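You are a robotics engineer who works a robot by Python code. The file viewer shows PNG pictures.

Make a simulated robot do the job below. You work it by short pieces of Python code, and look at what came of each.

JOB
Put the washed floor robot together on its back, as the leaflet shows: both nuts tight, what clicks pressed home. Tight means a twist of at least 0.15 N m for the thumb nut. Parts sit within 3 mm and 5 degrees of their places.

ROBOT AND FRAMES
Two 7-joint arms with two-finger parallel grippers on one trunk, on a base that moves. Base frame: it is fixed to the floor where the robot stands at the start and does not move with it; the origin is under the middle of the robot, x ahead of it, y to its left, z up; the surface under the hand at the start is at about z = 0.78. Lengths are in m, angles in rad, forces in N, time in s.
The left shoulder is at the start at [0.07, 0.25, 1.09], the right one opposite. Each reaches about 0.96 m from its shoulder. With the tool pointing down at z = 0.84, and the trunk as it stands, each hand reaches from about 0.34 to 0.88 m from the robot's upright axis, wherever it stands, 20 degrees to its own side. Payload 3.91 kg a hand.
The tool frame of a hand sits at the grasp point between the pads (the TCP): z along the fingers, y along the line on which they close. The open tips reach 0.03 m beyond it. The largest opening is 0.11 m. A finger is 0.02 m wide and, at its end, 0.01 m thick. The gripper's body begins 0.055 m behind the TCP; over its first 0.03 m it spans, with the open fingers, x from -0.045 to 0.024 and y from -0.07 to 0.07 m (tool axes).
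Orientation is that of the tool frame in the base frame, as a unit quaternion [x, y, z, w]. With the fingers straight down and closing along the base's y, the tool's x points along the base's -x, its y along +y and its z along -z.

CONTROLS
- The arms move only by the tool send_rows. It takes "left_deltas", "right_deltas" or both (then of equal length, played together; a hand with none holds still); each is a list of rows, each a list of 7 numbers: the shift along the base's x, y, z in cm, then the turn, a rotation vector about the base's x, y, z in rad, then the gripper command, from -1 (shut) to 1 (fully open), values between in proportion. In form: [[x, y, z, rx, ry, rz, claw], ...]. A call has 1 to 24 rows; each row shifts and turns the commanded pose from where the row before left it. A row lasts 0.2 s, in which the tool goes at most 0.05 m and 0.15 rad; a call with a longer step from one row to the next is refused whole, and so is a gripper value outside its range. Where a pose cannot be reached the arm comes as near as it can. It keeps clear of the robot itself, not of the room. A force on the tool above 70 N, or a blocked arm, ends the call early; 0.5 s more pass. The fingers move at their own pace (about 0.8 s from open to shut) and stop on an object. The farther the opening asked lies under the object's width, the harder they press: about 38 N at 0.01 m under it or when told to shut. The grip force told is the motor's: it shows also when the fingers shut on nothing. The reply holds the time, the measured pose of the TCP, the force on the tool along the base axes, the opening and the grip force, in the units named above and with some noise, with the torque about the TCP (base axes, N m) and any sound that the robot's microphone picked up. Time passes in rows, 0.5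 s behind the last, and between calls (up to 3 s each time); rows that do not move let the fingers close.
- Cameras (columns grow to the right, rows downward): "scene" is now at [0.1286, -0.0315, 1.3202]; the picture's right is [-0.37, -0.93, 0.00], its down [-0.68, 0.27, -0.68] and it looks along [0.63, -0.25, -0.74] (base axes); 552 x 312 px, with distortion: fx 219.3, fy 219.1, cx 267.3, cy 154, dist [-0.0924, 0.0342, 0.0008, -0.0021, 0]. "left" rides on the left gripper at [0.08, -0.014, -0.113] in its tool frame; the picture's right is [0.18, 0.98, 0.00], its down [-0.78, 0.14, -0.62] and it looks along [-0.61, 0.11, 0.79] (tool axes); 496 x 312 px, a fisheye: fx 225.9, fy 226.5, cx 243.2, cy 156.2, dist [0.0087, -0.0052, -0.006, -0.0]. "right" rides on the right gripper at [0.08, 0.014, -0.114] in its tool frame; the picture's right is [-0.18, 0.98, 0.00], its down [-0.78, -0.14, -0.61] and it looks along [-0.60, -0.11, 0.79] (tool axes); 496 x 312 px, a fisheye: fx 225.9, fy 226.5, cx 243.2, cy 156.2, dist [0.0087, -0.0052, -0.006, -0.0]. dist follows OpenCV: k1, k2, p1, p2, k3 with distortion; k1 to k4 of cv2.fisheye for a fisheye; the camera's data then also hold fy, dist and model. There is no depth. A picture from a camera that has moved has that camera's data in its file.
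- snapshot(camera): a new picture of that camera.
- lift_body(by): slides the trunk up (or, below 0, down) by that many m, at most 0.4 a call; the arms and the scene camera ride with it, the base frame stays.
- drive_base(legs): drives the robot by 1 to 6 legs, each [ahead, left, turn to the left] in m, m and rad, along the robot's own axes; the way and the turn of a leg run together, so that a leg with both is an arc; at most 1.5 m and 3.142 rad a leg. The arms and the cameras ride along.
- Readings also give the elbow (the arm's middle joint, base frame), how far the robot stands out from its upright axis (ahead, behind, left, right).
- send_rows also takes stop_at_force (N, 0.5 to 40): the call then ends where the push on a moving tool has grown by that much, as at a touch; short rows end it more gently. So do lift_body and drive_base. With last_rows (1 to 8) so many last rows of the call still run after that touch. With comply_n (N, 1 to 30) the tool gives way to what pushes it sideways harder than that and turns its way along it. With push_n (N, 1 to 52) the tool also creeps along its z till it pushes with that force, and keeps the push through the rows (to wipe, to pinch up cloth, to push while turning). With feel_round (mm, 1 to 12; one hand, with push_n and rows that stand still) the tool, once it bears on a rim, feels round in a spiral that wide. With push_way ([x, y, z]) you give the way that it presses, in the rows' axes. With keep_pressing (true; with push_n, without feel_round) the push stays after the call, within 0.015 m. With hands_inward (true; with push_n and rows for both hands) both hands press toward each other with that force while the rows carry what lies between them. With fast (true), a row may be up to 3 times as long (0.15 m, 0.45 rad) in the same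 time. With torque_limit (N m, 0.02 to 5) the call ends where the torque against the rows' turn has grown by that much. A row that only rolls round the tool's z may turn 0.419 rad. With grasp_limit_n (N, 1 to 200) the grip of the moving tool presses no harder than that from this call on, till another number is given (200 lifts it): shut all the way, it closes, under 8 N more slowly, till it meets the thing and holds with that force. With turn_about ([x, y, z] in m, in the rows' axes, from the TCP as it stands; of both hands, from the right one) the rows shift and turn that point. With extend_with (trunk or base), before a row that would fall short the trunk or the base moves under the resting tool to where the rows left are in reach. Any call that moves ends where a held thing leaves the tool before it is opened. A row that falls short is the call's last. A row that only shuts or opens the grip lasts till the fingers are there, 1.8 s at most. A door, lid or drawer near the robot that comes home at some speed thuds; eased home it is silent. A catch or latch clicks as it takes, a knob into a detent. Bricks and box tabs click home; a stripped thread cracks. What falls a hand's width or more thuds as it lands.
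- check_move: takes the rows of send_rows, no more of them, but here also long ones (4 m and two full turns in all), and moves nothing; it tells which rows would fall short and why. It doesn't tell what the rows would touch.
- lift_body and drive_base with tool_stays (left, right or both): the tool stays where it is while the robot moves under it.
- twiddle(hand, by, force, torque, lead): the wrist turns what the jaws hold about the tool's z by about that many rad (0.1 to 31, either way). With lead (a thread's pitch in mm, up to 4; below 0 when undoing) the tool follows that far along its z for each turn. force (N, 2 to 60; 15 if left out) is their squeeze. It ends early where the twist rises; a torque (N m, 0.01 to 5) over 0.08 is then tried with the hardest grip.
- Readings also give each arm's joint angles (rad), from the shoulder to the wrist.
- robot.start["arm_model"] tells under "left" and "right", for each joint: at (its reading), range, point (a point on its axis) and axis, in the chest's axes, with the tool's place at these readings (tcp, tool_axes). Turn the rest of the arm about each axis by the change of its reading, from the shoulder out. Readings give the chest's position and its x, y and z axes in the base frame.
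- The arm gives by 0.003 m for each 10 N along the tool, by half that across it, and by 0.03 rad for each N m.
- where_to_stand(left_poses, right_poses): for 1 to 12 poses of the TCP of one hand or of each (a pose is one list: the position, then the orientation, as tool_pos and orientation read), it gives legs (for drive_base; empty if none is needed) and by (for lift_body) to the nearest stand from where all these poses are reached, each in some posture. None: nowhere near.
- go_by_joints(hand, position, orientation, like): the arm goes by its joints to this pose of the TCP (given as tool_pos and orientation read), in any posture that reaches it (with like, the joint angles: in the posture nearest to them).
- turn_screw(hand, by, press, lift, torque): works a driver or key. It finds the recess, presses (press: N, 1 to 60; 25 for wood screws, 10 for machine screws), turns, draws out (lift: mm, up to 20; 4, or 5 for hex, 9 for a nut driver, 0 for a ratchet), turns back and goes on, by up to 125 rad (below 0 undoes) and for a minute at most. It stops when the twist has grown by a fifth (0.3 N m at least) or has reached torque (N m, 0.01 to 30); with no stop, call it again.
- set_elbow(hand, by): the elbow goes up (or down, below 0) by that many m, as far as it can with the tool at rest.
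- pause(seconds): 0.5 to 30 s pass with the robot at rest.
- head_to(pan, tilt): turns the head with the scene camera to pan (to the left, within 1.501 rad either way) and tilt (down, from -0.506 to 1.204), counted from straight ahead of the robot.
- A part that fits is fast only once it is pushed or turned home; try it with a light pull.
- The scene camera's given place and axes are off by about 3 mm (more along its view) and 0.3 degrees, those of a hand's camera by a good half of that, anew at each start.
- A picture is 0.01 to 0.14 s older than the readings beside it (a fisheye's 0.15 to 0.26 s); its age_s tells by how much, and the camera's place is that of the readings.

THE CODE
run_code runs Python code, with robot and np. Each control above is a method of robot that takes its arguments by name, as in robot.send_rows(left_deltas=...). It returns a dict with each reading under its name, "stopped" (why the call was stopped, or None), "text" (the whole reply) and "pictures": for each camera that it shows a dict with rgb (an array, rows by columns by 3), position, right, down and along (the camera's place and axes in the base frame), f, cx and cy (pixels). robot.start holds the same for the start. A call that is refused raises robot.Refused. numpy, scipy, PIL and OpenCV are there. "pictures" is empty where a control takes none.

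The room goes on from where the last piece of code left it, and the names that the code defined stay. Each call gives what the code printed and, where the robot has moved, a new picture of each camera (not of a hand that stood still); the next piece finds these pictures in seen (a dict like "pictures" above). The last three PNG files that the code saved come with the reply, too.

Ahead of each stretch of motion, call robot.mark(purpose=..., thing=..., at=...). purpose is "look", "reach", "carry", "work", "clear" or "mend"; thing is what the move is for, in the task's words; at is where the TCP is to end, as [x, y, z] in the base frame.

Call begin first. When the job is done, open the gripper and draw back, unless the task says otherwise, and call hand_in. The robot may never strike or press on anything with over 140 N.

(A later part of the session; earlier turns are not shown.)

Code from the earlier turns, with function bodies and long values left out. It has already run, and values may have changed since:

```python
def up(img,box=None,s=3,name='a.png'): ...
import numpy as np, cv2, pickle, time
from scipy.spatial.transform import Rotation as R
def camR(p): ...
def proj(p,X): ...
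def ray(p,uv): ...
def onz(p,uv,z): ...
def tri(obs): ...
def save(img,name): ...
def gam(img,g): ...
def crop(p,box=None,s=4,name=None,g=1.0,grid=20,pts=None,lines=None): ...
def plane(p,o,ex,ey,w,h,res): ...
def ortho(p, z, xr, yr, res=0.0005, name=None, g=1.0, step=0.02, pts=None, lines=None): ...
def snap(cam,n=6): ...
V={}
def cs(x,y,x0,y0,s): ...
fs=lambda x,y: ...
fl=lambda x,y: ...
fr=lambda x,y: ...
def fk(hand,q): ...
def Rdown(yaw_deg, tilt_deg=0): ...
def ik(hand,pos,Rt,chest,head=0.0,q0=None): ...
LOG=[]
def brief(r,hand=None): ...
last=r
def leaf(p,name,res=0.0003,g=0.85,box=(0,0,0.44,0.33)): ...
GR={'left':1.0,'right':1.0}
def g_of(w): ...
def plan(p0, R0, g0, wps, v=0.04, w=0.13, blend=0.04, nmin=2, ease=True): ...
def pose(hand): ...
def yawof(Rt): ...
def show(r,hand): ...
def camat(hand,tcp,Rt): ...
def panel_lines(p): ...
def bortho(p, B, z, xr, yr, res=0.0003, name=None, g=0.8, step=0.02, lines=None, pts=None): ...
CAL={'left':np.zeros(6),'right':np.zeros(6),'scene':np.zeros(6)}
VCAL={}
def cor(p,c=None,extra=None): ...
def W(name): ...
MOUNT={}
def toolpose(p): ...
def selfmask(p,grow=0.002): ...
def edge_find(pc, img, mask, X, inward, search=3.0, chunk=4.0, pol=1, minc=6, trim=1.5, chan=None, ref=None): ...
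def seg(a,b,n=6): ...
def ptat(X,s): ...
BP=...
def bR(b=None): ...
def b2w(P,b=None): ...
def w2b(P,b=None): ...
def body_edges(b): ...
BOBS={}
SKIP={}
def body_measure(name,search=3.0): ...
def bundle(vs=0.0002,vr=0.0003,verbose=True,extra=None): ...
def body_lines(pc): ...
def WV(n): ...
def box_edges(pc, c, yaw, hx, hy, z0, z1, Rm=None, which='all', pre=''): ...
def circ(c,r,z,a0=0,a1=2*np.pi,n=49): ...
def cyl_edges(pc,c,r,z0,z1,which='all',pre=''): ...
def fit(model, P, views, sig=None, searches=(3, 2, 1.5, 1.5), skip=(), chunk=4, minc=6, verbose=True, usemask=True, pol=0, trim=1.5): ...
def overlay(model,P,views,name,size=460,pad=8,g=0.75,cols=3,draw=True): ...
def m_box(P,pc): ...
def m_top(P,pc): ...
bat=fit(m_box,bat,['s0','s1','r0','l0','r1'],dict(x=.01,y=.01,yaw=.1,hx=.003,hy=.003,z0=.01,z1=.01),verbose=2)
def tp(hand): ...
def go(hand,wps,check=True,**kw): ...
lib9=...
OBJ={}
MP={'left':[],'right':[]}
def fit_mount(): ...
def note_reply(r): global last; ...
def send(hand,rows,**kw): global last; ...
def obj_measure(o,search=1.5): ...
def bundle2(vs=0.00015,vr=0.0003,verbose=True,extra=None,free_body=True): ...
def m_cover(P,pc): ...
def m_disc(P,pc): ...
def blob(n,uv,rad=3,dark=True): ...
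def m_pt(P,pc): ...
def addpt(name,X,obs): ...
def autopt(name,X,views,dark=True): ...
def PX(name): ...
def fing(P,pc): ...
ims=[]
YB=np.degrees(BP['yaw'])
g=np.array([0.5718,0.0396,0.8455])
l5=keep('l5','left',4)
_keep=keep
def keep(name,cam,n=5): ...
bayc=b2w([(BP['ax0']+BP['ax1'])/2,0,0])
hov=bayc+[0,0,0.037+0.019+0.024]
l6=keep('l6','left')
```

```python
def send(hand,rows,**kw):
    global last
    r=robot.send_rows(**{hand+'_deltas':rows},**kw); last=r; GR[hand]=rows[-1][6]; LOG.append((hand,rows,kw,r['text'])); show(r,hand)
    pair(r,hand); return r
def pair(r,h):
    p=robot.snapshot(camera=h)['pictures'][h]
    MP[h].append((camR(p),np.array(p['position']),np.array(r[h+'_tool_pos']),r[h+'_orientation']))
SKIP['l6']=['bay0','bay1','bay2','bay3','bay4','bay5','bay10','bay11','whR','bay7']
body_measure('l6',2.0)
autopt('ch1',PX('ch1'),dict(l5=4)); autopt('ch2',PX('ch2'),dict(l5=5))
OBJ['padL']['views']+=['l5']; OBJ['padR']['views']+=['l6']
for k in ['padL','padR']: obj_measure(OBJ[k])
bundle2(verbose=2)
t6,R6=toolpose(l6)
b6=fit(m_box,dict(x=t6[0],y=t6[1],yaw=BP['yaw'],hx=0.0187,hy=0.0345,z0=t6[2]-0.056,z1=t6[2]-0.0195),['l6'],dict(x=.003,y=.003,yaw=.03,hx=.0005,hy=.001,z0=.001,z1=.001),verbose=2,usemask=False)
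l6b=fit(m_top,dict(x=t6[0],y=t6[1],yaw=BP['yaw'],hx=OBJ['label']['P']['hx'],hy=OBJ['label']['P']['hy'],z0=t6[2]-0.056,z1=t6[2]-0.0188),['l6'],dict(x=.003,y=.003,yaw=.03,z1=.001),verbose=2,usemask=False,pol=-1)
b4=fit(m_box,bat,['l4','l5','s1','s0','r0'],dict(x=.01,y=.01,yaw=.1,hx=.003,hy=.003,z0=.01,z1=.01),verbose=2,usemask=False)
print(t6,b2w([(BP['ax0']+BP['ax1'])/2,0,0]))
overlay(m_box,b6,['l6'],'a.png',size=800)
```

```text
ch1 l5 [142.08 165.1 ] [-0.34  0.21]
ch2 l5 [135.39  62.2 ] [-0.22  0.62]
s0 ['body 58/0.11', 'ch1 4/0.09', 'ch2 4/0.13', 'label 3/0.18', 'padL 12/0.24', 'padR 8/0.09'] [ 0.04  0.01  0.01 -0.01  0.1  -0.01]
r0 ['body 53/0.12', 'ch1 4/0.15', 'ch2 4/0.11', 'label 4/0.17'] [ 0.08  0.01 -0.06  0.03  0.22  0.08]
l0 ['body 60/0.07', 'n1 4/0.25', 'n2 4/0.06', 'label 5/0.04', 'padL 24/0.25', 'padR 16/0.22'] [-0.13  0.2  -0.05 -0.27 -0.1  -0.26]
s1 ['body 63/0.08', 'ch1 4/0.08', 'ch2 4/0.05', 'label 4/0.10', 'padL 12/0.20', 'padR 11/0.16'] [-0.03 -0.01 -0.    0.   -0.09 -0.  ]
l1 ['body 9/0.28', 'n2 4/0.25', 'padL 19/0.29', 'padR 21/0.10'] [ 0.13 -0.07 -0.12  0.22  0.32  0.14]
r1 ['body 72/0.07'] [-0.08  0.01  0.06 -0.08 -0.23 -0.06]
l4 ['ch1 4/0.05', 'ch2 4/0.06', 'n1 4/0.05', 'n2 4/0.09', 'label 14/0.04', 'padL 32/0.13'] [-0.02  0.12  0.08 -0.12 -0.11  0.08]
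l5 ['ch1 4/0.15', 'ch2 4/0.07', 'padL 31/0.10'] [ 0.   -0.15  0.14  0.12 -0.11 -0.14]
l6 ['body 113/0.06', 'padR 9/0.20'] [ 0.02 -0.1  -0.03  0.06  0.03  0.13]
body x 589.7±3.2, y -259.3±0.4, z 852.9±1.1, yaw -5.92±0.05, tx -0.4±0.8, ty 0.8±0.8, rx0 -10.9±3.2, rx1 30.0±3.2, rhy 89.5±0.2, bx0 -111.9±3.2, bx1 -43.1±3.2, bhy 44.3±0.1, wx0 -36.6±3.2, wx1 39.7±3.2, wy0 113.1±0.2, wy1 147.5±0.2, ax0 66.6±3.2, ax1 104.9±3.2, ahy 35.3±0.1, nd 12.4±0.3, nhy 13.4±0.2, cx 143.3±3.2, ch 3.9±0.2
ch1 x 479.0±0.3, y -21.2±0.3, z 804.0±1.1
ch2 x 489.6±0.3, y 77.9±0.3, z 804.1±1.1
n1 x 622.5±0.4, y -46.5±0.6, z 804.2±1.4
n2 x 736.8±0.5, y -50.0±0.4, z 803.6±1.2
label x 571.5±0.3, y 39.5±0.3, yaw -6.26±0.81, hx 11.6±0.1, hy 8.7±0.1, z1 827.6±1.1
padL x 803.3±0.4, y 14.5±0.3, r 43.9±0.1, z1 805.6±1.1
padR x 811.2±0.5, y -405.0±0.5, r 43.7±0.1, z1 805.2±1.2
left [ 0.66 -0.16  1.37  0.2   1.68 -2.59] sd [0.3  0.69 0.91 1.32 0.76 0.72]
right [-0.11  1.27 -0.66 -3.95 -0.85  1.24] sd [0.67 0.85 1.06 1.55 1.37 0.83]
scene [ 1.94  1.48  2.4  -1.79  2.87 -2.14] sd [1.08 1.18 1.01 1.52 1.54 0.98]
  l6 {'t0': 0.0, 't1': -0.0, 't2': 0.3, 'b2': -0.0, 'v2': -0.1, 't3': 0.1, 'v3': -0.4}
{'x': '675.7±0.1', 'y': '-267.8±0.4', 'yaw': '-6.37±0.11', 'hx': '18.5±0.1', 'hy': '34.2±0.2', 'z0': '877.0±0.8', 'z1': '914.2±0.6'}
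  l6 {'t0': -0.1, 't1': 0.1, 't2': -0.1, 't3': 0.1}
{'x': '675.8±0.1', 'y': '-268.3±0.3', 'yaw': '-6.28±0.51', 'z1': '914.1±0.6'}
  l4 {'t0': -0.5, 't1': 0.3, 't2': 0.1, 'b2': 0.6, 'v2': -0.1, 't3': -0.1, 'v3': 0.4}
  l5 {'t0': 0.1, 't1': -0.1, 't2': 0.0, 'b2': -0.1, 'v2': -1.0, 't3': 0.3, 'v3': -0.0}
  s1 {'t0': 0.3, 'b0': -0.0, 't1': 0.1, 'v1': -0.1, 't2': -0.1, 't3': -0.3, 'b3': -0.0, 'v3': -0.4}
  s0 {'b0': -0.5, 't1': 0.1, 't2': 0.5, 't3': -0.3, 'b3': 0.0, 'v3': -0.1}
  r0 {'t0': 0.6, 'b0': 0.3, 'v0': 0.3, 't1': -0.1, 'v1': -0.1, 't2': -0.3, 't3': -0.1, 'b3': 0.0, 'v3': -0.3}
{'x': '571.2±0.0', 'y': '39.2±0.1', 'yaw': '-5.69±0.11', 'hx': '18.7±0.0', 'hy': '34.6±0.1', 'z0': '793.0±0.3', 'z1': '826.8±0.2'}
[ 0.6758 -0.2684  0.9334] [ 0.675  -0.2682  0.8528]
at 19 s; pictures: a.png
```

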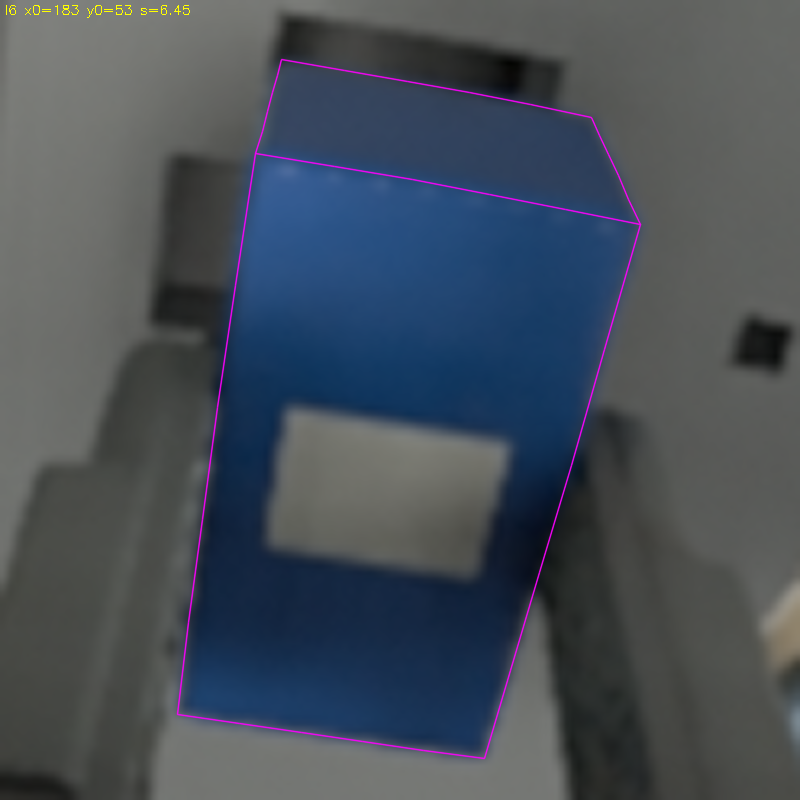

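```python
def rel(hand,d,rv=(0,0,0),n=2,g=None,pre=[],post=[],**kw):
    g=GR[hand] if g is None else g
    w=np.ones(n)
    if n>=3: w[-1]=0.5
    w/=w.sum()
    return send(hand,pre+[[*map(float,np.array(d)*100*a),*map(float,np.array(rv)*a),g] for a in w]+post,**kw)
def inhand(n,X):
    t,Rt=toolpose(V[n]); return Rt.inv().apply(np.array(X)-t)
hb=inhand('l6',[0.6757,-0.2680,0.914]); print(hb)
hb_bot=hb+[0,0,0.035]
dyaw=-6.35-yawof(R6); print(dyaw)
bayc=b2w([(BP['ax0']+BP['ax1'])/2,0,0]); YB=np.degrees(BP['yaw'])
Rg=Rdown(YB-dyaw); tg=bayc+[0,0,0.003]-Rg.apply(hb_bot)
go('left',[(tg,Rg,-1)],nmin=3)
l7=keep('l7','left'); t7,R7=toolpose(l7); print(yawof(R7),R7.apply([0,0,1]),t7+R7.apply(hb_bot),bayc)
SKIP['l7']=['bay','whR']
body_measure('l7',2.0); bundle2(verbose=1)
X=t7+R7.apply(hb)
b7=fit(m_box,dict(b6,x=X[0],y=X[1],z0=X[2]-0.036,z1=X[2]),['l7'],dict(x=.003,y=.003,yaw=.03,z0=.001,z1=.001),verbose=2,usemask=False)
print(b2w([(BP['ax0']+BP['ax1'])/2,0,0]))
crop(l7,(180,30,320,180),7,'a.png',g=0.6,lines=body_lines(WV('l7')));
```

```text
[ 0.0003 -0.0002  0.0194]
89.78391338983897
t 20.0 left pos [0.6756, -0.2677, 0.9098] yaw -95.6 z [-0.004  0.002] F [0.4, 0.1, -1.7] T [-0.03, -0.01, -0.01] w 0.0374 gf 37.9 stopped None ["left joints allow a turn about the tool's z of: [2.618, -3.316]"]
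   rows 3 at [ 0.6762 -0.2674  0.9099] err mm [ 1.   1.1 -0.3]
-95.62175545265994 [-0.0017 -0.0028 -1.    ] [ 0.6759 -0.2672  0.8555] [ 0.675  -0.2682  0.8528]
body x 590.0±3.2, y -259.3±0.4, z 852.6±1.1, yaw -5.89±0.05
ch1 x 479.1±0.3, y -21.3±0.3, z 804.1±1.1
ch2 x 489.7±0.3, y 77.8±0.3, z 804.2±1.1
n1 x 622.4±0.4, y -46.4±0.6, z 804.3±1.4
n2 x 736.8±0.5, y -49.9±0.4, z 803.7±1.2
label x 571.4±0.3, y 39.5±0.3, yaw -6.23±0.81, hx 11.6±0.1, hy 8.7±0.1, z1 827.7±1.1
padL x 803.2±0.4, y 14.6±0.3, r 43.9±0.1, z1 805.6±1.1
padR x 811.5±0.5, y -404.9±0.5, r 43.7±0.1, z1 805.1±1.2
left [ 0.49 -0.11  1.52  0.22  2.35 -2.83] sd [0.3  0.69 0.91 1.31 0.73 0.72]
right [-0.16  1.29 -0.33 -4.2  -0.6   1.09] sd [0.66 0.85 1.06 1.54 1.37 0.83]
scene [ 2.09  1.47  2.76 -1.72  2.52 -2.31] sd [1.07 1.18 1.   1.52 1.53 0.98]
  l7 {'t0': 0.1, 't1': -0.2, 't2': -0.3, 'b2': 0.2, 'v2': -1.2, 't3': -0.1}
{'x': '675.6±0.0', 'y': '-266.1±0.1', 'yaw': '-5.46±0.14', 'z0': '850.6±0.5', 'z1': '892.3±0.2'}
[ 0.6753 -0.2681  0.8525]
at 20 s; pictures: scene, left, a.png
```

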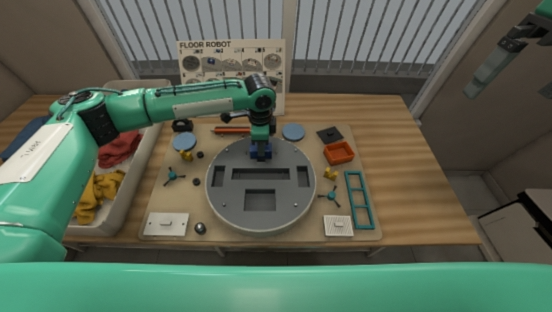

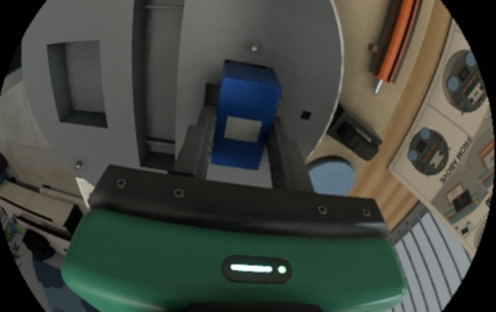

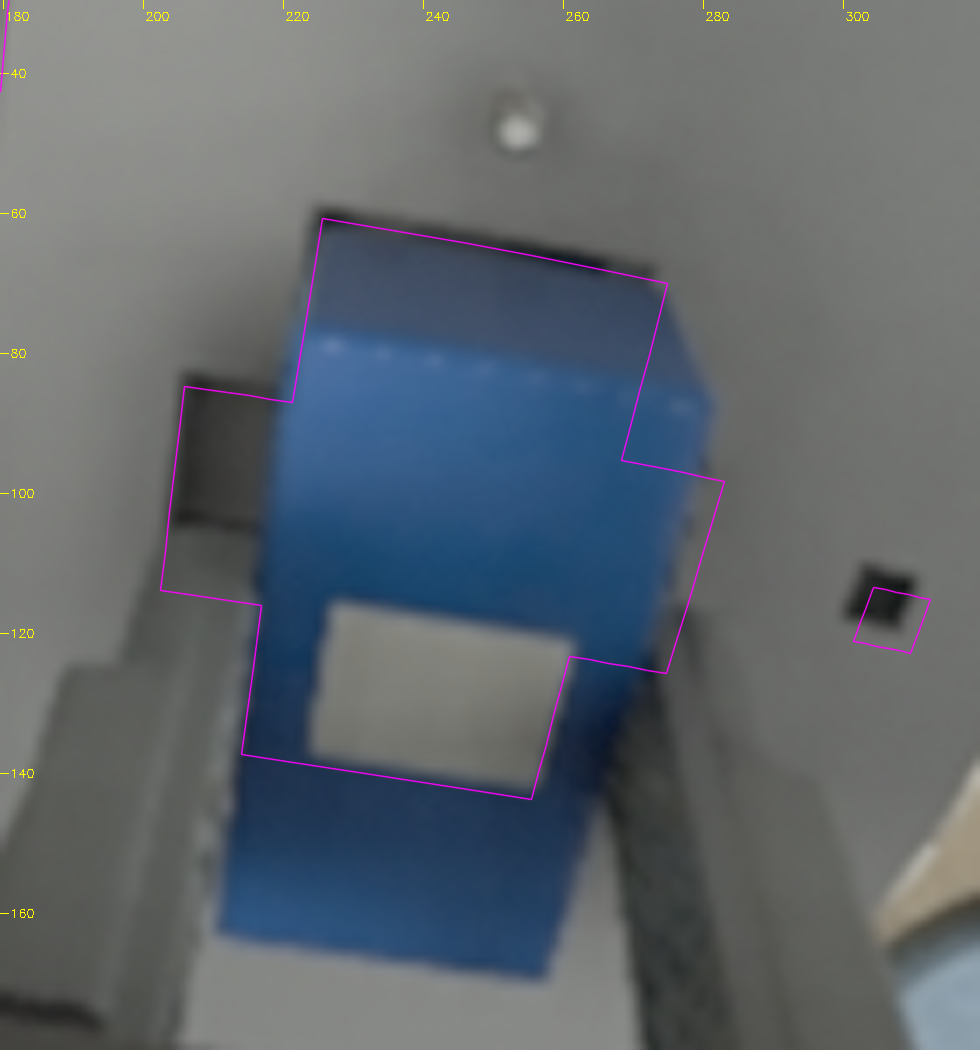

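```python
p=robot.snapshot(camera='left')['pictures']['left']
print(p['position'],l7['position'],seen['left']['position'],p['age_s'],p['along'],l7['along'])
l7b=keep('l7b','left')
print(blob('l7',(305,115),6),blob('l7b',(305,115),6),proj(WV('l7b'),b2w([BP['cx'],0,0])))
print(blob('l6',(300,105),6),proj(WV('l6'),b2w([BP['cx'],0,0])))
print(VCAL['l7']*1e3,len(BOBS['l7']))
crop(l7b,(30,0,400,200),3.8,'a.png',g=0.7,lines=body_lines(WV('l7b')));
```

```text
[ 0.6696 -0.1871  1.0233] [ 0.6696 -0.1871  1.0233] [ 0.6696 -0.1871  1.0233] 0.236 [ 0.0485 -0.6151 -0.787 ] [ 0.0485 -0.6151 -0.787 ]
[305.6437 114.8473] [305.6279 114.8661] [306.6004 118.3493]
[299.824  105.9356] [300.6945 105.9397]
[-0.3124  0.1643 -0.0072 -0.1066 -0.197  -0.1486] 32
at 20 s; pictures: a.png
```

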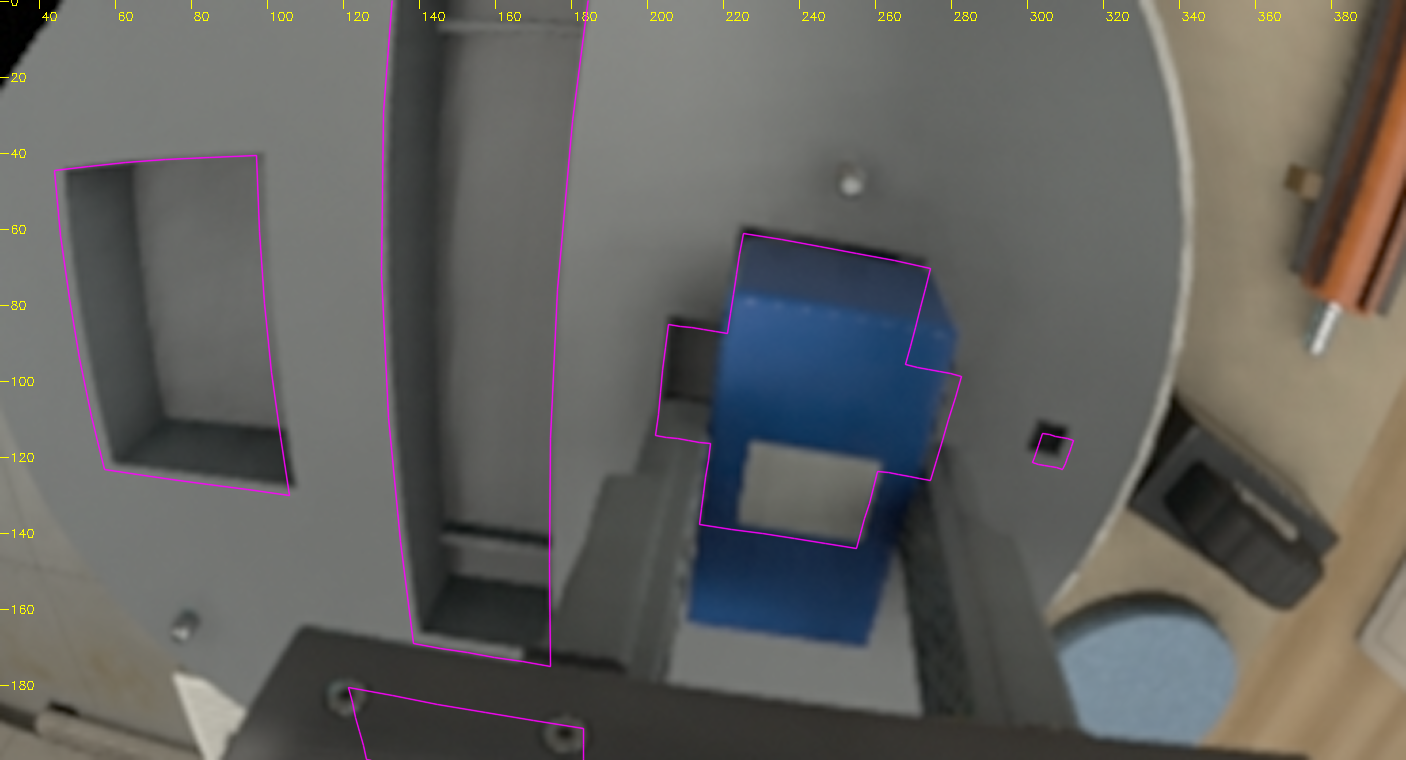

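```python
def wait(hand,s=0.5):
    global last
    r=robot.pause(seconds=s); last=r; show(r,hand); pair(r,'left'); pair(r,'right'); return r
wait('left')
del V['l7b']; V['l7']['dup']=True
l7=keep('l7','left'); t7,R7=toolpose(l7); print(l7['position'],t7,yawof(R7),R7.apply([0,0,1])); VCAL.pop('l7')
print(blob('l7',(306,118),6),proj(WV('l7'),b2w([BP['cx'],0,0])))
body_measure('l7',2.0); bundle2(verbose=2)
crop(l7,(180,30,320,180),7,'a.png',g=0.6,lines=body_lines(WV('l7')));
```

```text
t 20.5 left pos [0.6755, -0.2676, 0.9101] yaw -95.6 z [-0.001 -0.001] F [0.0, -0.2, -1.4] T [0.04, 0.0, -0.03] w 0.0374 gf 37.4 stopped None []
[ 0.6695 -0.1869  1.0236] [ 0.6761 -0.2672  0.9102] -95.63668003283418 [-0.0016 -0.0031 -1.    ]
[305.9945 118.5195] [306.6042 118.3255]
s0 ['body 58/0.10', 'ch1 4/0.09', 'ch2 4/0.14', 'label 3/0.19', 'padL 12/0.24', 'padR 8/0.11'] [ 0.04  0.01  0.01  0.01  0.12 -0.01]
r0 ['body 53/0.13', 'ch1 4/0.12', 'ch2 4/0.07', 'label 4/0.15'] [ 0.08  0.02 -0.06  0.    0.2   0.09]
l0 ['body 60/0.09', 'n1 4/0.24', 'n2 4/0.07', 'label 5/0.03', 'padL 24/0.26', 'padR 16/0.22'] [-0.14  0.21 -0.08 -0.28 -0.16 -0.26]
s1 ['body 63/0.08', 'ch1 4/0.07', 'ch2 4/0.04', 'label 4/0.10', 'padL 12/0.18', 'padR 11/0.17'] [-0.03 -0.   -0.   -0.02 -0.1   0.  ]
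l1 ['body 9/0.27', 'n2 4/0.25', 'padL 19/0.31', 'padR 21/0.10'] [ 0.14 -0.07 -0.12  0.21  0.34  0.15]
r1 ['body 72/0.08'] [-0.07 -0.    0.05 -0.06 -0.22 -0.07]
l4 ['ch1 4/0.06', 'ch2 4/0.06', 'n1 4/0.05', 'n2 4/0.09', 'label 14/0.04', 'padL 32/0.13'] [-0.02  0.13  0.09 -0.12 -0.12  0.08]
l5 ['ch1 4/0.14', 'ch2 4/0.06', 'padL 31/0.08'] [-0.   -0.15  0.12  0.12 -0.11 -0.14]
l6 ['body 113/0.06', 'padR 9/0.20'] [-0.08 -0.1  -0.22  0.09 -0.18  0.13]
l7 ['body 105/0.06'] [ 0.11 -0.02  0.21 -0.01  0.26  0.01]
body x 589.6±3.2, y -259.2±0.4, z 852.9±1.0, yaw -5.95±0.05, tx -0.6±0.8, ty 1.1±0.8, rx0 -10.9±3.2, rx1 30.0±3.2, rhy 89.5±0.2, bx0 -111.9±3.2, bx1 -43.1±3.2, bhy 44.3±0.1, wx0 -36.6±3.2, wx1 39.7±3.2, wy0 113.1±0.2, wy1 147.5±0.2, ax0 66.6±3.2, ax1 104.8±3.2, ahy 35.3±0.1, nd 12.5±0.3, nhy 13.4±0.2, cx 143.2±3.2, ch 4.0±0.2
ch1 x 479.1±0.3, y -21.2±0.3, z 803.9±1.1
ch2 x 489.7±0.3, y 77.9±0.3, z 804.1±1.1
n1 x 622.4±0.4, y -46.5±0.6, z 803.9±1.4
n2 x 736.6±0.5, y -50.0±0.4, z 803.5±1.2
label x 571.4±0.3, y 39.5±0.3, yaw -6.27±0.81, hx 11.6±0.1, hy 8.7±0.1, z1 827.5±1.1
padL x 803.1±0.4, y 14.5±0.3, r 43.9±0.1, z1 805.4±1.1
padR x 811.0±0.5, y -404.9±0.5, r 43.6±0.1, z1 805.1±1.2
left [ 0.62 -0.12  1.66  0.91  1.76 -2.47] sd [0.29 0.69 0.9  1.25 0.73 0.71]
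right [ 0.12  1.26 -0.64 -3.66 -0.97  1.35] sd [0.66 0.85 1.05 1.54 1.36 0.82]
scene [ 1.61  1.32  2.62 -2.13  3.21 -2.1 ] sd [1.07 1.17 0.99 1.51 1.53 0.97]
at 21 s; pictures: scene, a.png
```

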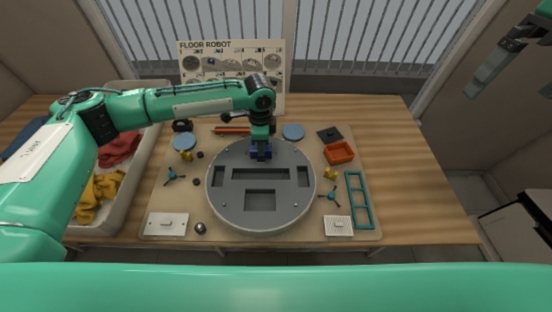

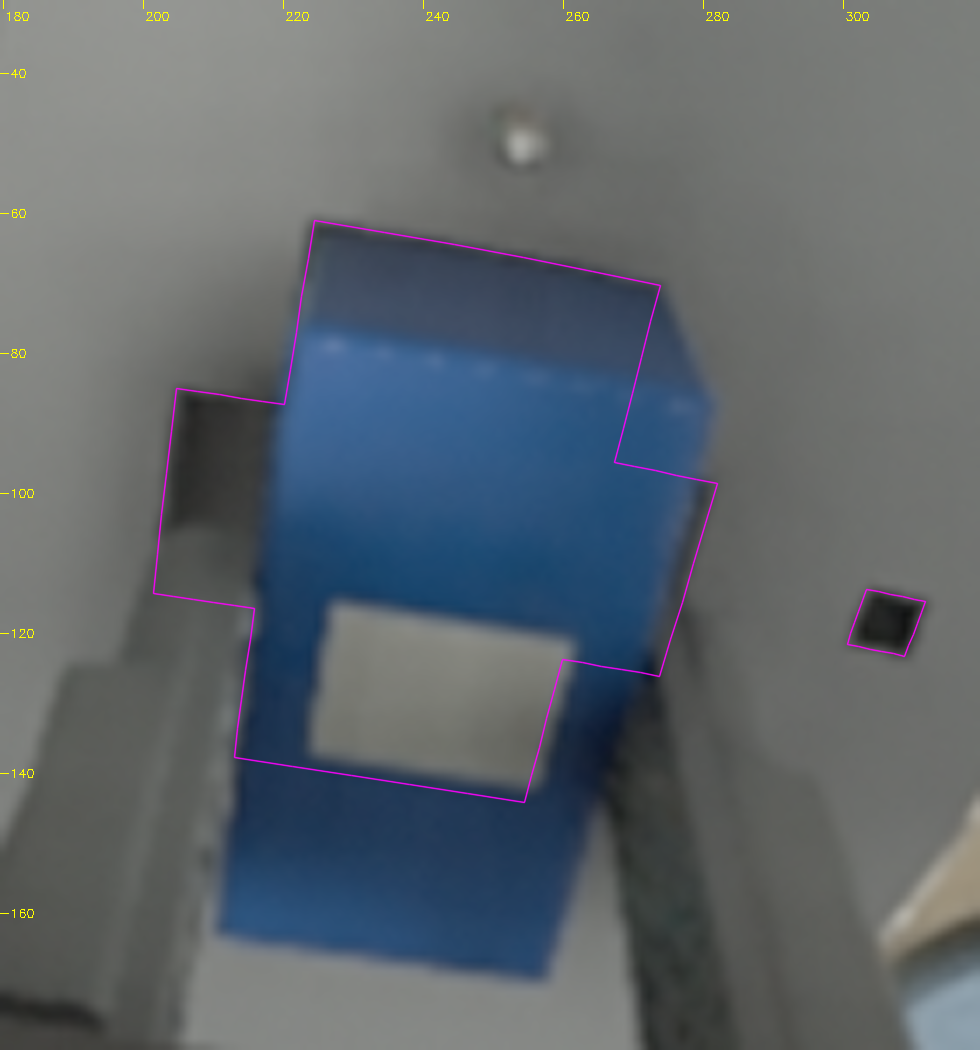

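```python
src=lib9.replace("if k[0]=='v': mu[i]=0; sg[i]=vs if k[2]<3 else vr","if k[0]=='v': mu[i]=0; sg[i]=(vs if k[2]<3 else vr)*LOOSE.get(k[1],1)")
src=src[src.index('def bundle2'):src.index('def m_cover')]; LOOSE={'l4':4,'l6':4,'l2':4,'l3':4}; exec(src); open('lib9b.py','w').write(src)
bundle2(verbose=0); print(CAL['left']*1e3,BP['z'])
X=t7+R7.apply(hb)
b7=fit(m_box,dict(b6,x=X[0],y=X[1],hx=0.0187,hy=0.0346,z0=X[2]-0.036,z1=X[2]),['l7'],dict(x=.003,y=.003,yaw=.03,z1=.001),verbose=2,usemask=False,skip=['b2','v2','v3'])
lb=fit(m_top,dict(l6b,x=X[0],y=X[1],z1=b7['z1']+0.0003),['l7'],dict(x=.003,y=.003,yaw=.03),verbose=2,usemask=False,pol=-1)
bayc=b2w([(BP['ax0']+BP['ax1'])/2,0,0]); print(bayc,X)
d=bayc[:2]-np.array([b7['x'],b7['y']]); dy=BP['yaw']-b7['yaw']; print(d*1e3,np.degrees(dy))
```

```text
[ 0.6494 -0.0938  1.6544  1.143   2.1282 -2.7553] 0.8531013771988412
  l7 {'t0': -0.0, 't1': -0.0, 't2': -0.0, 't3': 0.0}
{'x': '676.0±0.0', 'y': '-267.0±0.1', 'yaw': '-5.84±0.14', 'z1': '890.3±0.2'}
  l7 {'t0': -0.0, 't1': 0.1, 't2': -0.1, 't3': 0.0}
{'x': '676.1±0.1', 'y': '-267.4±0.1', 'yaw': '-5.67±0.49'}
[ 0.6748 -0.2679  0.853 ] [ 0.6759 -0.267   0.8908]
[-1.2237 -0.851 ] -0.11284713455844572
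at 21 s; pictures: none, as the robot has not moved
```

```python
row=lambda dx=0,dy=0,dz=0,rz=0,g=-1:[dx*100,dy*100,dz*100,0,0,rz,g]
rows=[row(-0.0012,-0.0008,0,-0.002),row()]+[row(dz=-0.002)]*3+[row(dz=-0.004)]*9
r=send('left',rows,stop_at_force=7)
print(tp('left')[0])
```

```text
t 24.1 left pos [0.6746, -0.2683, 0.8718] yaw -95.8 z [-0.001  0.001] F [0.5, -0.8, 0.3] T [0.07, 0.0, 0.0] w 0.0374 gf 38.1 stopped stopped in row 14 (left hand): the force on the tool changed by as much as was asked; the commanded pose now lies on the row's line, as far along as the tool got ["left joints allow a turn about the tool's z of: [2.618, -3.665]", "stopped in row 14 (left hand): the force on the tool changed by as much as was asked; the commanded pose now lies on the row's line, as far along as the tool got"]
[ 0.6744 -0.2676  0.8709]
at 24 s; pictures: scene, left
```

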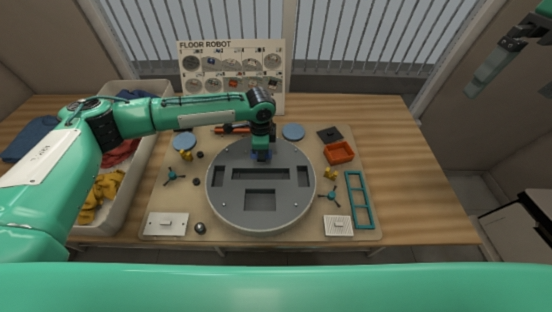

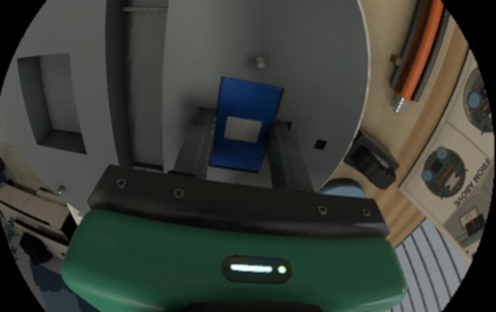

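```python
robot.mark(purpose='work',thing='battery',at=[0.6746,-0.268,0.870])
r=send('left',[row()]*5,push_n=20)
print(tp('left')[0]); print(r['text'])
```

```text
t 25.3 left pos [0.6746, -0.2683, 0.8718] yaw -95.8 z [-0.001  0.001] F [-1.9, 2.1, 17.8] T [0.14, 0.13, 0.01] w 0.0374 gf 37.6 stopped None ["left joints allow a turn about the tool's z of: [2.618, -3.665]"]
[ 0.6744 -0.2677  0.8708]
t: 25.3
left_tool_pos: [0.6746, -0.2683, 0.8718]
left_orientation: [0.742, 0.671, 0.0, -0.001]
left_wrist_force: [-1.9, 2.1, 17.8]
left_mean force: [-0.41, 1.43, 14.43]
left_torque: [0.14, 0.13, 0.01]
left_gripper_width: 0.0374
left_finger_force: 37.6
left_joint angles: [1.311, 0.339, -1.611, 1.6, 1.319, -1.452, -0.286]
left_elbow: [0.5866, 0.0893, 1.1122]
right_tool_pos: [0.4681, -0.6477, 1.2551]
right_orientation: [0.05, 0.999, 0.0, -0.001]
right_wrist_force: [-0.7, -0.1, 0.0]
right_mean force: [0.04, -0.11, 0.24]
right_torque: [-0.02, 0.04, -0.02]
right_gripper_width: 0.11
right_finger_force: 0.1
right_joint angles: [2.15, 1.292, -1.515, 2.082, -1.1, 2.011, -2.241]
right_elbow: [0.2219, -0.8712, 1.2819]
left joints allow a turn about the tool's z of: [2.618, -3.665]
trunk travel left (down, up): [-0.645, 0.295]
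robot x, y, heading: [0.1094, -0.2278, -0.104]
stands out: [0.622, 0.29, 0.43, 0.705]
chest position: [0.1128, -0.2291, 1.2091]
chest axes: [[0.9948, -0.1021, -0.0018], [0.1021, 0.9948, 0.0011], [0.0016, -0.0013, 1.0]]
head pan, tilt: [0.0, 0.92]
at 25 s; pictures: scene
```

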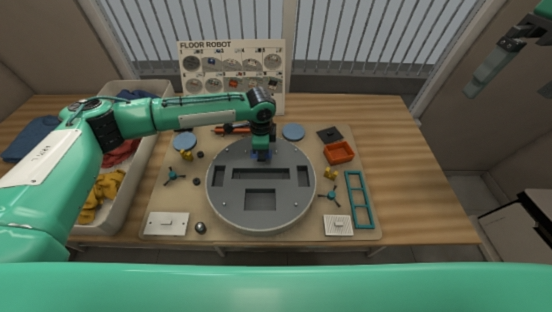

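```python
l8=keep('l8','left'); SKIP['l8']=['bay','whR']; body_measure('l8',2.0); bundle2(verbose=0); print(VCAL['l8']*1e3,CAL['left']*1e3,BP['z'])
cc=(PX('ch1')+PX('ch2'))/2; d=PX('ch2')-PX('ch1'); cyaw=np.arctan2(-d[0],d[1]); print(cc,np.linalg.norm(d),np.degrees(cyaw))
hd=fit(m_box,dict(x=cc[0],y=cc[1],yaw=cyaw,hx=0.005,hy=0.014,z0=cc[2],z1=cc[2]+0.011),['l4','l5'],dict(x=.0005,y=.0005,hx=.002,hy=.002,z1=.003),verbose=2,minc=4)
overlay(m_box,hd,['l4','l5','s1'],'a.png')
def m_cyl(P,pc): return cyl_edges(pc,(P['x'],P['y']),P['r'],P['z0'],P['z1'])
sL=b2w([(BP['ax0']+BP['ax1'])/2,0.05,0]); sR=b2w([(BP['ax0']+BP['ax1'])/2,-0.05,0]); print(sL,sR)
st=dict(x=sL[0],y=sL[1],r=0.002,z0=sL[2],z1=sL[2]+0.014)
overlay(m_cyl,st,['l6','l7','l8','l0','s1','s0'],'b.png',pad=6)
crop(l8,(30,0,400,200),3.8,'c.png',g=0.7,lines=body_lines(WV('l8')));
```

```text
[ 0.122  -0.0024 -0.0636  0.0173 -0.0152 -0.0012] [ 0.7964 -0.0957  1.6021  1.1232  1.7328 -2.803 ] 0.8530908045439572
[0.4845 0.0283 0.8041] 0.09958285285770008 -6.113877202533803
  l4 {'t0': -0.0, 't1': 0.5, 'b1': 0.3, 't2': 0.3, 'b2': 0.2, 'v2': -0.1, 't3': -0.3, 'v3': 0.4}
  l5 {'t1': -0.0, 'b1': -0.2, 'v1': 0.6, 't2': -0.3, 'b2': -0.5, 't3': 0.1, 'v3': 0.0}
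{'x': '484.3±0.1', 'y': '28.1±0.2', 'hx': '5.1±0.1', 'hy': '15.1±0.2', 'z1': '813.6±0.3'}
[ 0.68   -0.2182  0.853 ] [ 0.6696 -0.3177  0.853 ]
at 25 s; pictures: a.png, b.png, c.png
```

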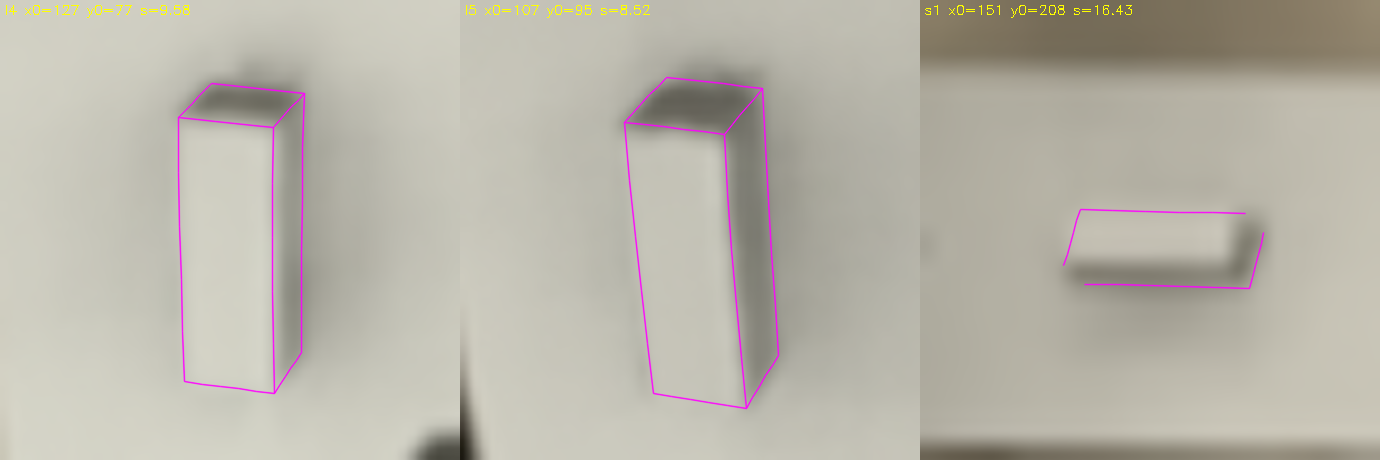

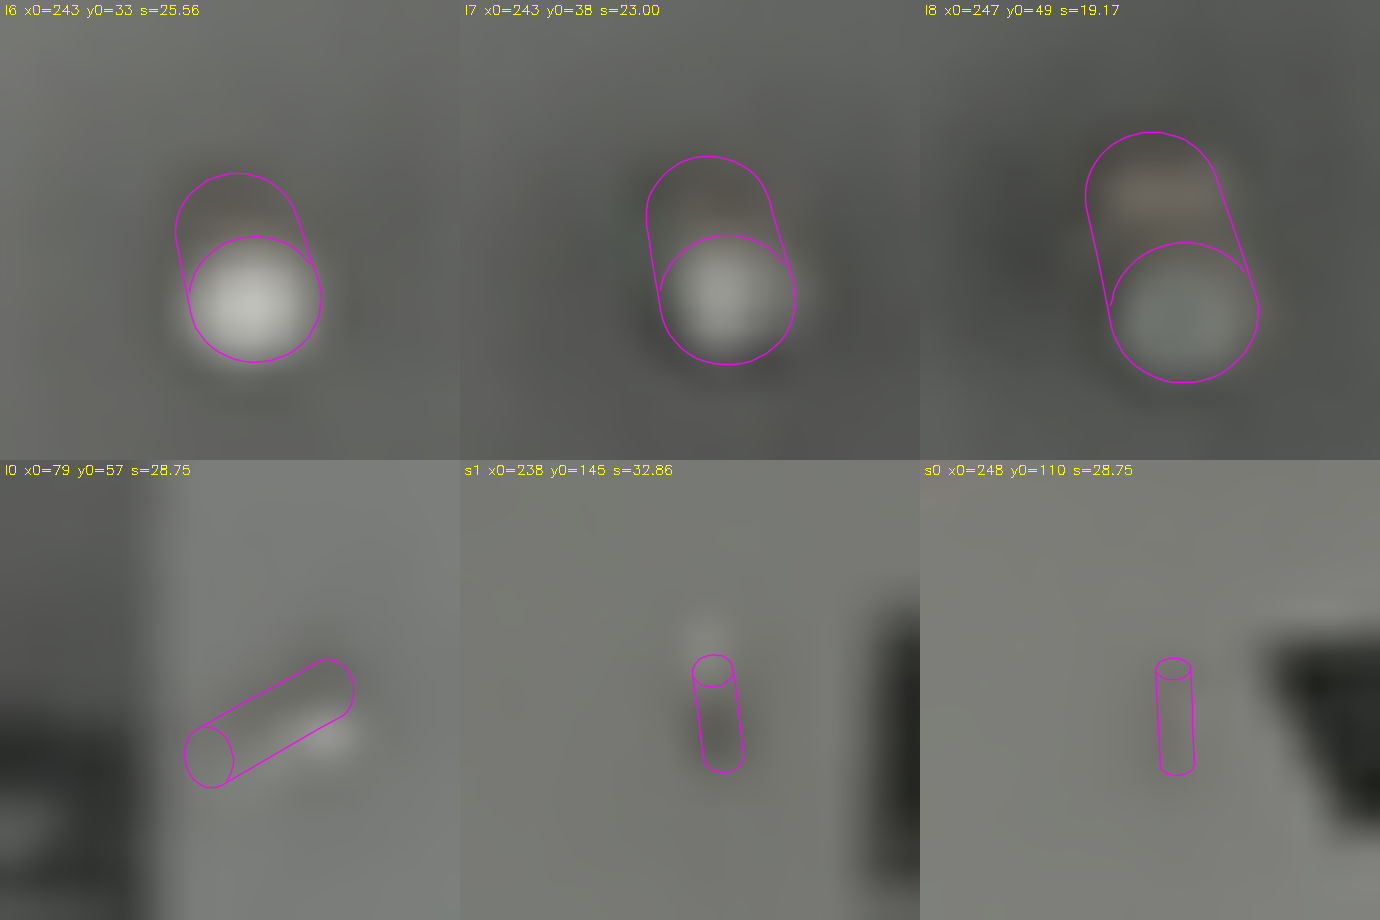

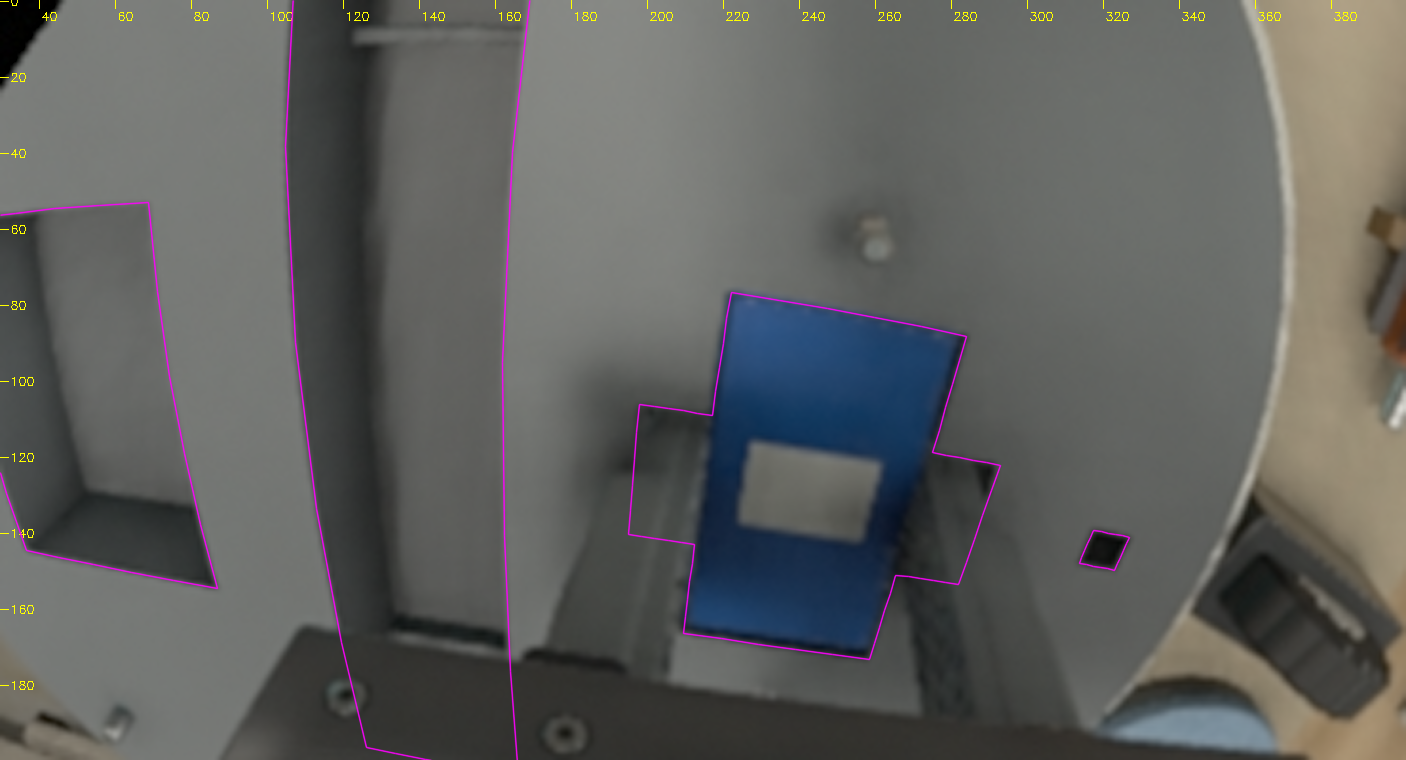

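```python
still=lambda g,n=1:[[0,0,0,0,0,0,g]]*n
robot.mark(purpose='clear',thing='battery',at=[0.6745,-0.268,0.90])
go_=g_of(0.0425)
send('left',[row(dz=0.005),row(g=go_),row(g=go_),row(dz=0.01,g=go_),row(dz=0.02,g=go_)])
cg=np.array([0.4844,0.0282,0.8345]); cy=np.degrees(cyaw)
robot.mark(purpose='reach',thing='battery cover',at=cg.tolist())
go('left',[([0.65,-0.225,0.925],None,g_of(0.04)),([0.50,0.0,0.915],Rdown(cy-90),g_of(0.03)),(cg+[0,0,0.022],Rdown(cy-90),g_of(0.03))],blend=0.03,tail=still(g_of(0.03),2))
l9=keep('l9','left'); s4=keep('s4','scene',4)
autopt('ch1',PX('ch1'),dict(l9=4)); autopt('ch2',PX('ch2'),dict(l9=6))
crop(l9,(130,0,400,200),5,'a.png',g=0.8,lines=[proj(WV('l9'),X) for X,i in m_box(hd,WV('l9')).values()]);
```

```text
t 26.9 left pos [0.6751, -0.2693, 0.898] yaw -95.8 z [-0.001  0.001] F [-0.6, -0.1, 0.0] T [0.03, 0.05, -0.01] w 0.0425 gf 0.1 stopped None ["left joints allow a turn about the tool's z of: [2.618, -3.491]"]
t 30.0 left pos [0.4839, 0.0275, 0.8549] yaw -96.2 z [-0.001  0.001] F [-0.1, -0.7, 0.4] T [0.0, 0.01, 0.01] w 0.0301 gf 0.1 stopped None ["left joints allow a turn about the tool's z of: [2.618, -3.316]"]
   rows 14 at [0.4848 0.0291 0.8567] err mm [0.4 0.9 0.2]
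ch1 l9 [233.81 156.85] [1.07 0.05]
ch2 l9 [255.45  47.97] [ 1.02 -0.61]
at 30 s; pictures: scene, left, a.png
```

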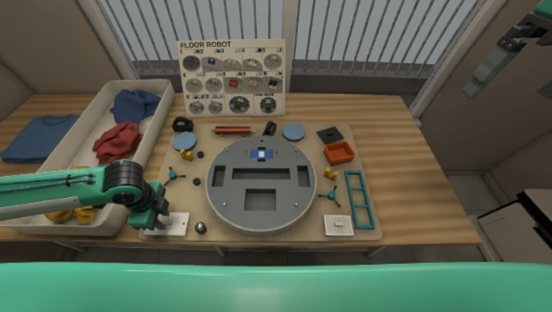

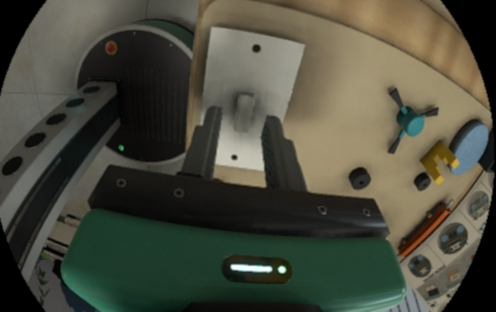

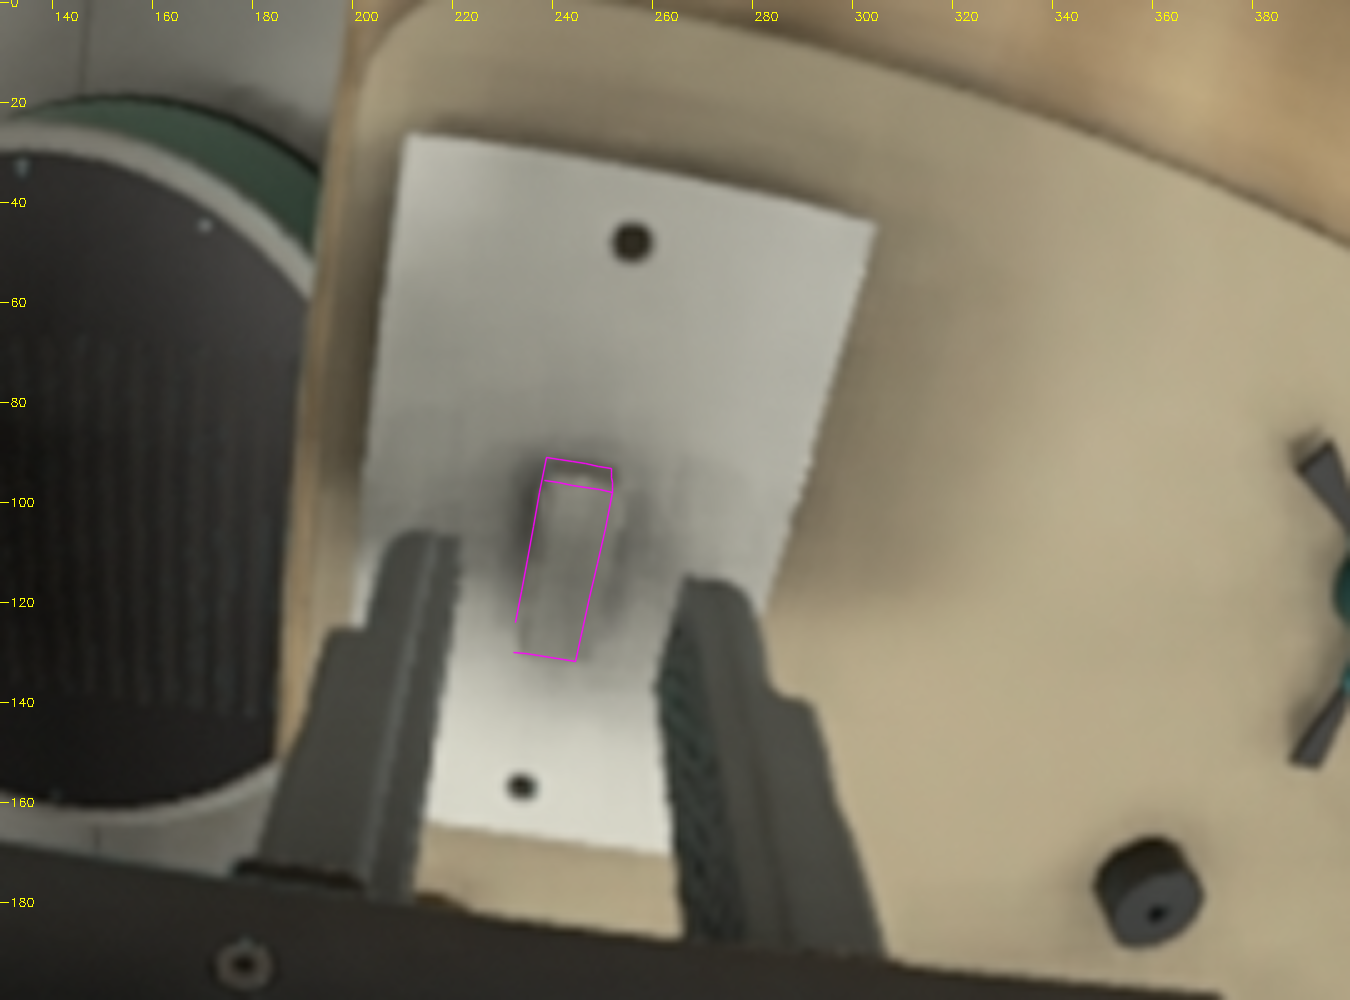

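```python
autopt('n1',PX('n1'),dict(l9=3)); autopt('n2',PX('n2'),dict(l9=2))
OBJ['padL']['views']+=['l9']; obj_measure(OBJ['padL'])
bundle2(verbose=2); fit_mount()
for M,c,t,q in MP['left']:
    print(np.round(R.from_quat(q).inv().apply(c-t)*1e3,2),np.round((R.from_quat(q)*R.from_matrix(M@MOUNT['left'][1].T).inv()).as_rotvec()*1e3,1))
```

```text
n1 l9 [360.82 182.3 ] [1.03 0.35]
n2 l9 [425.29 183.69] [ 2.03 -0.63]
s0 ['body 58/0.11', 'ch1 4/0.05', 'ch2 4/0.16', 'label 3/0.17', 'padL 12/0.23', 'padR 8/0.10'] [ 0.03 -0.01  0.01  0.04  0.1  -0.01]
r0 ['body 53/0.13', 'ch1 4/0.14', 'ch2 4/0.09', 'label 4/0.21'] [ 0.09  0.05 -0.05 -0.06  0.2   0.16]
l0 ['body 60/0.09', 'n1 4/0.20', 'n2 4/0.05', 'label 5/0.06', 'padL 24/0.21', 'padR 16/0.22'] [-0.16  0.22 -0.07 -0.28 -0.15 -0.29]
s1 ['body 63/0.09', 'ch1 4/0.04', 'ch2 4/0.02', 'label 4/0.11', 'padL 12/0.17', 'padR 11/0.16'] [-0.03  0.01 -0.   -0.05 -0.08  0.  ]
l1 ['body 9/0.28', 'n2 4/0.21', 'padL 19/0.41', 'padR 21/0.09'] [ 0.17 -0.08 -0.13  0.25  0.39  0.17]
r1 ['body 72/0.07'] [-0.08 -0.03  0.04  0.01 -0.22 -0.13]
l4 ['ch1 4/0.05', 'ch2 4/0.06', 'n1 4/0.14', 'n2 4/0.16', 'label 14/0.04', 'padL 32/0.08'] [ 0.37  0.29  0.04 -0.23 -0.52  0.62]
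l5 ['ch1 4/0.18', 'ch2 4/0.17', 'padL 31/0.09'] [ 0.15 -0.01  0.    0.    0.09  0.05]
l6 ['body 113/0.04', 'padR 9/0.21'] [-0.26 -0.16 -0.64 -0.46  0.09  1.18]
l7 ['body 105/0.06'] [-0.03 -0.08  0.12  0.05  0.12  0.05]
l8 ['body 104/0.07'] [ 0.11 -0.02 -0.1   0.03 -0.03  0.01]
l9 ['ch1 4/0.11', 'ch2 4/0.13', 'n1 4/0.06', 'n2 4/0.98', 'padL 15/0.28'] [-0.23 -0.03  0.22  0.02 -0.39 -0.13]
body x 589.6±3.2, y -259.2±0.4, z 852.9±1.0, yaw -5.99±0.05, tx -0.7±0.8, ty 1.1±0.8, rx0 -10.9±3.2, rx1 30.0±3.2, rhy 89.5±0.2, bx0 -111.8±3.2, bx1 -43.0±3.2, bhy 44.3±0.1, wx0 -36.6±3.2, wx1 39.7±3.2, wy0 113.1±0.2, wy1 147.5±0.2, ax0 66.6±3.2, ax1 104.8±3.2, ahy 35.3±0.1, nd 12.5±0.3, nhy 13.4±0.2, cx 143.1±3.2, ch 3.9±0.1
ch1 x 479.6±0.3, y -21.2±0.3, z 804.0±1.1
ch2 x 490.2±0.3, y 77.8±0.3, z 804.2±1.1
n1 x 622.6±0.4, y -46.4±0.5, z 804.4±1.2
n2 x 736.8±0.5, y -50.2±0.4, z 803.1±1.2
label x 571.9±0.3, y 39.3±0.3, yaw -6.32±0.81, hx 11.6±0.1, hy 8.7±0.1, z1 827.7±1.1
padL x 802.9±0.4, y 14.2±0.3, r 43.7±0.1, z1 805.5±1.1
padR x 810.8±0.5, y -405.2±0.5, r 43.6±0.1, z1 805.1±1.2
left [ 0.95  0.07  2.21  1.82  0.45 -2.64] sd [0.28 0.68 0.89 1.17 0.74 0.7 ]
right [ 0.24  1.32 -0.49 -3.27 -1.28  1.91] sd [0.66 0.85 1.05 1.53 1.36 0.81]
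scene [ 1.14  1.02  2.97 -2.48  3.95 -1.4 ] sd [1.06 1.15 0.99 1.46 1.53 0.96]
mount left 12 [  79.45  -14.63 -113.62] sd [0.87 0.8  0.78]
mount right 3 [  80.59   14.86 -114.67] sd [0.55 0.56 1.15]
[  79.77  -14.31 -113.34] [3.3 2.3 0.5]
[  79.56  -13.99 -113.6 ] [ 0.6 -0.3  0.7]
[  79.94  -15.24 -112.47] [ 2.1  1.6 -1.5]
[  79.84  -15.23 -112.37] [ 1.8  1.5 -1.3]
[  80.64  -16.32 -113.57] [ 0.5 -0.2 -2. ]
[  80.99  -13.53 -115.17] [ 1.6 -2.   2.6]
at 30 s; pictures: none, as the robot has not moved
```

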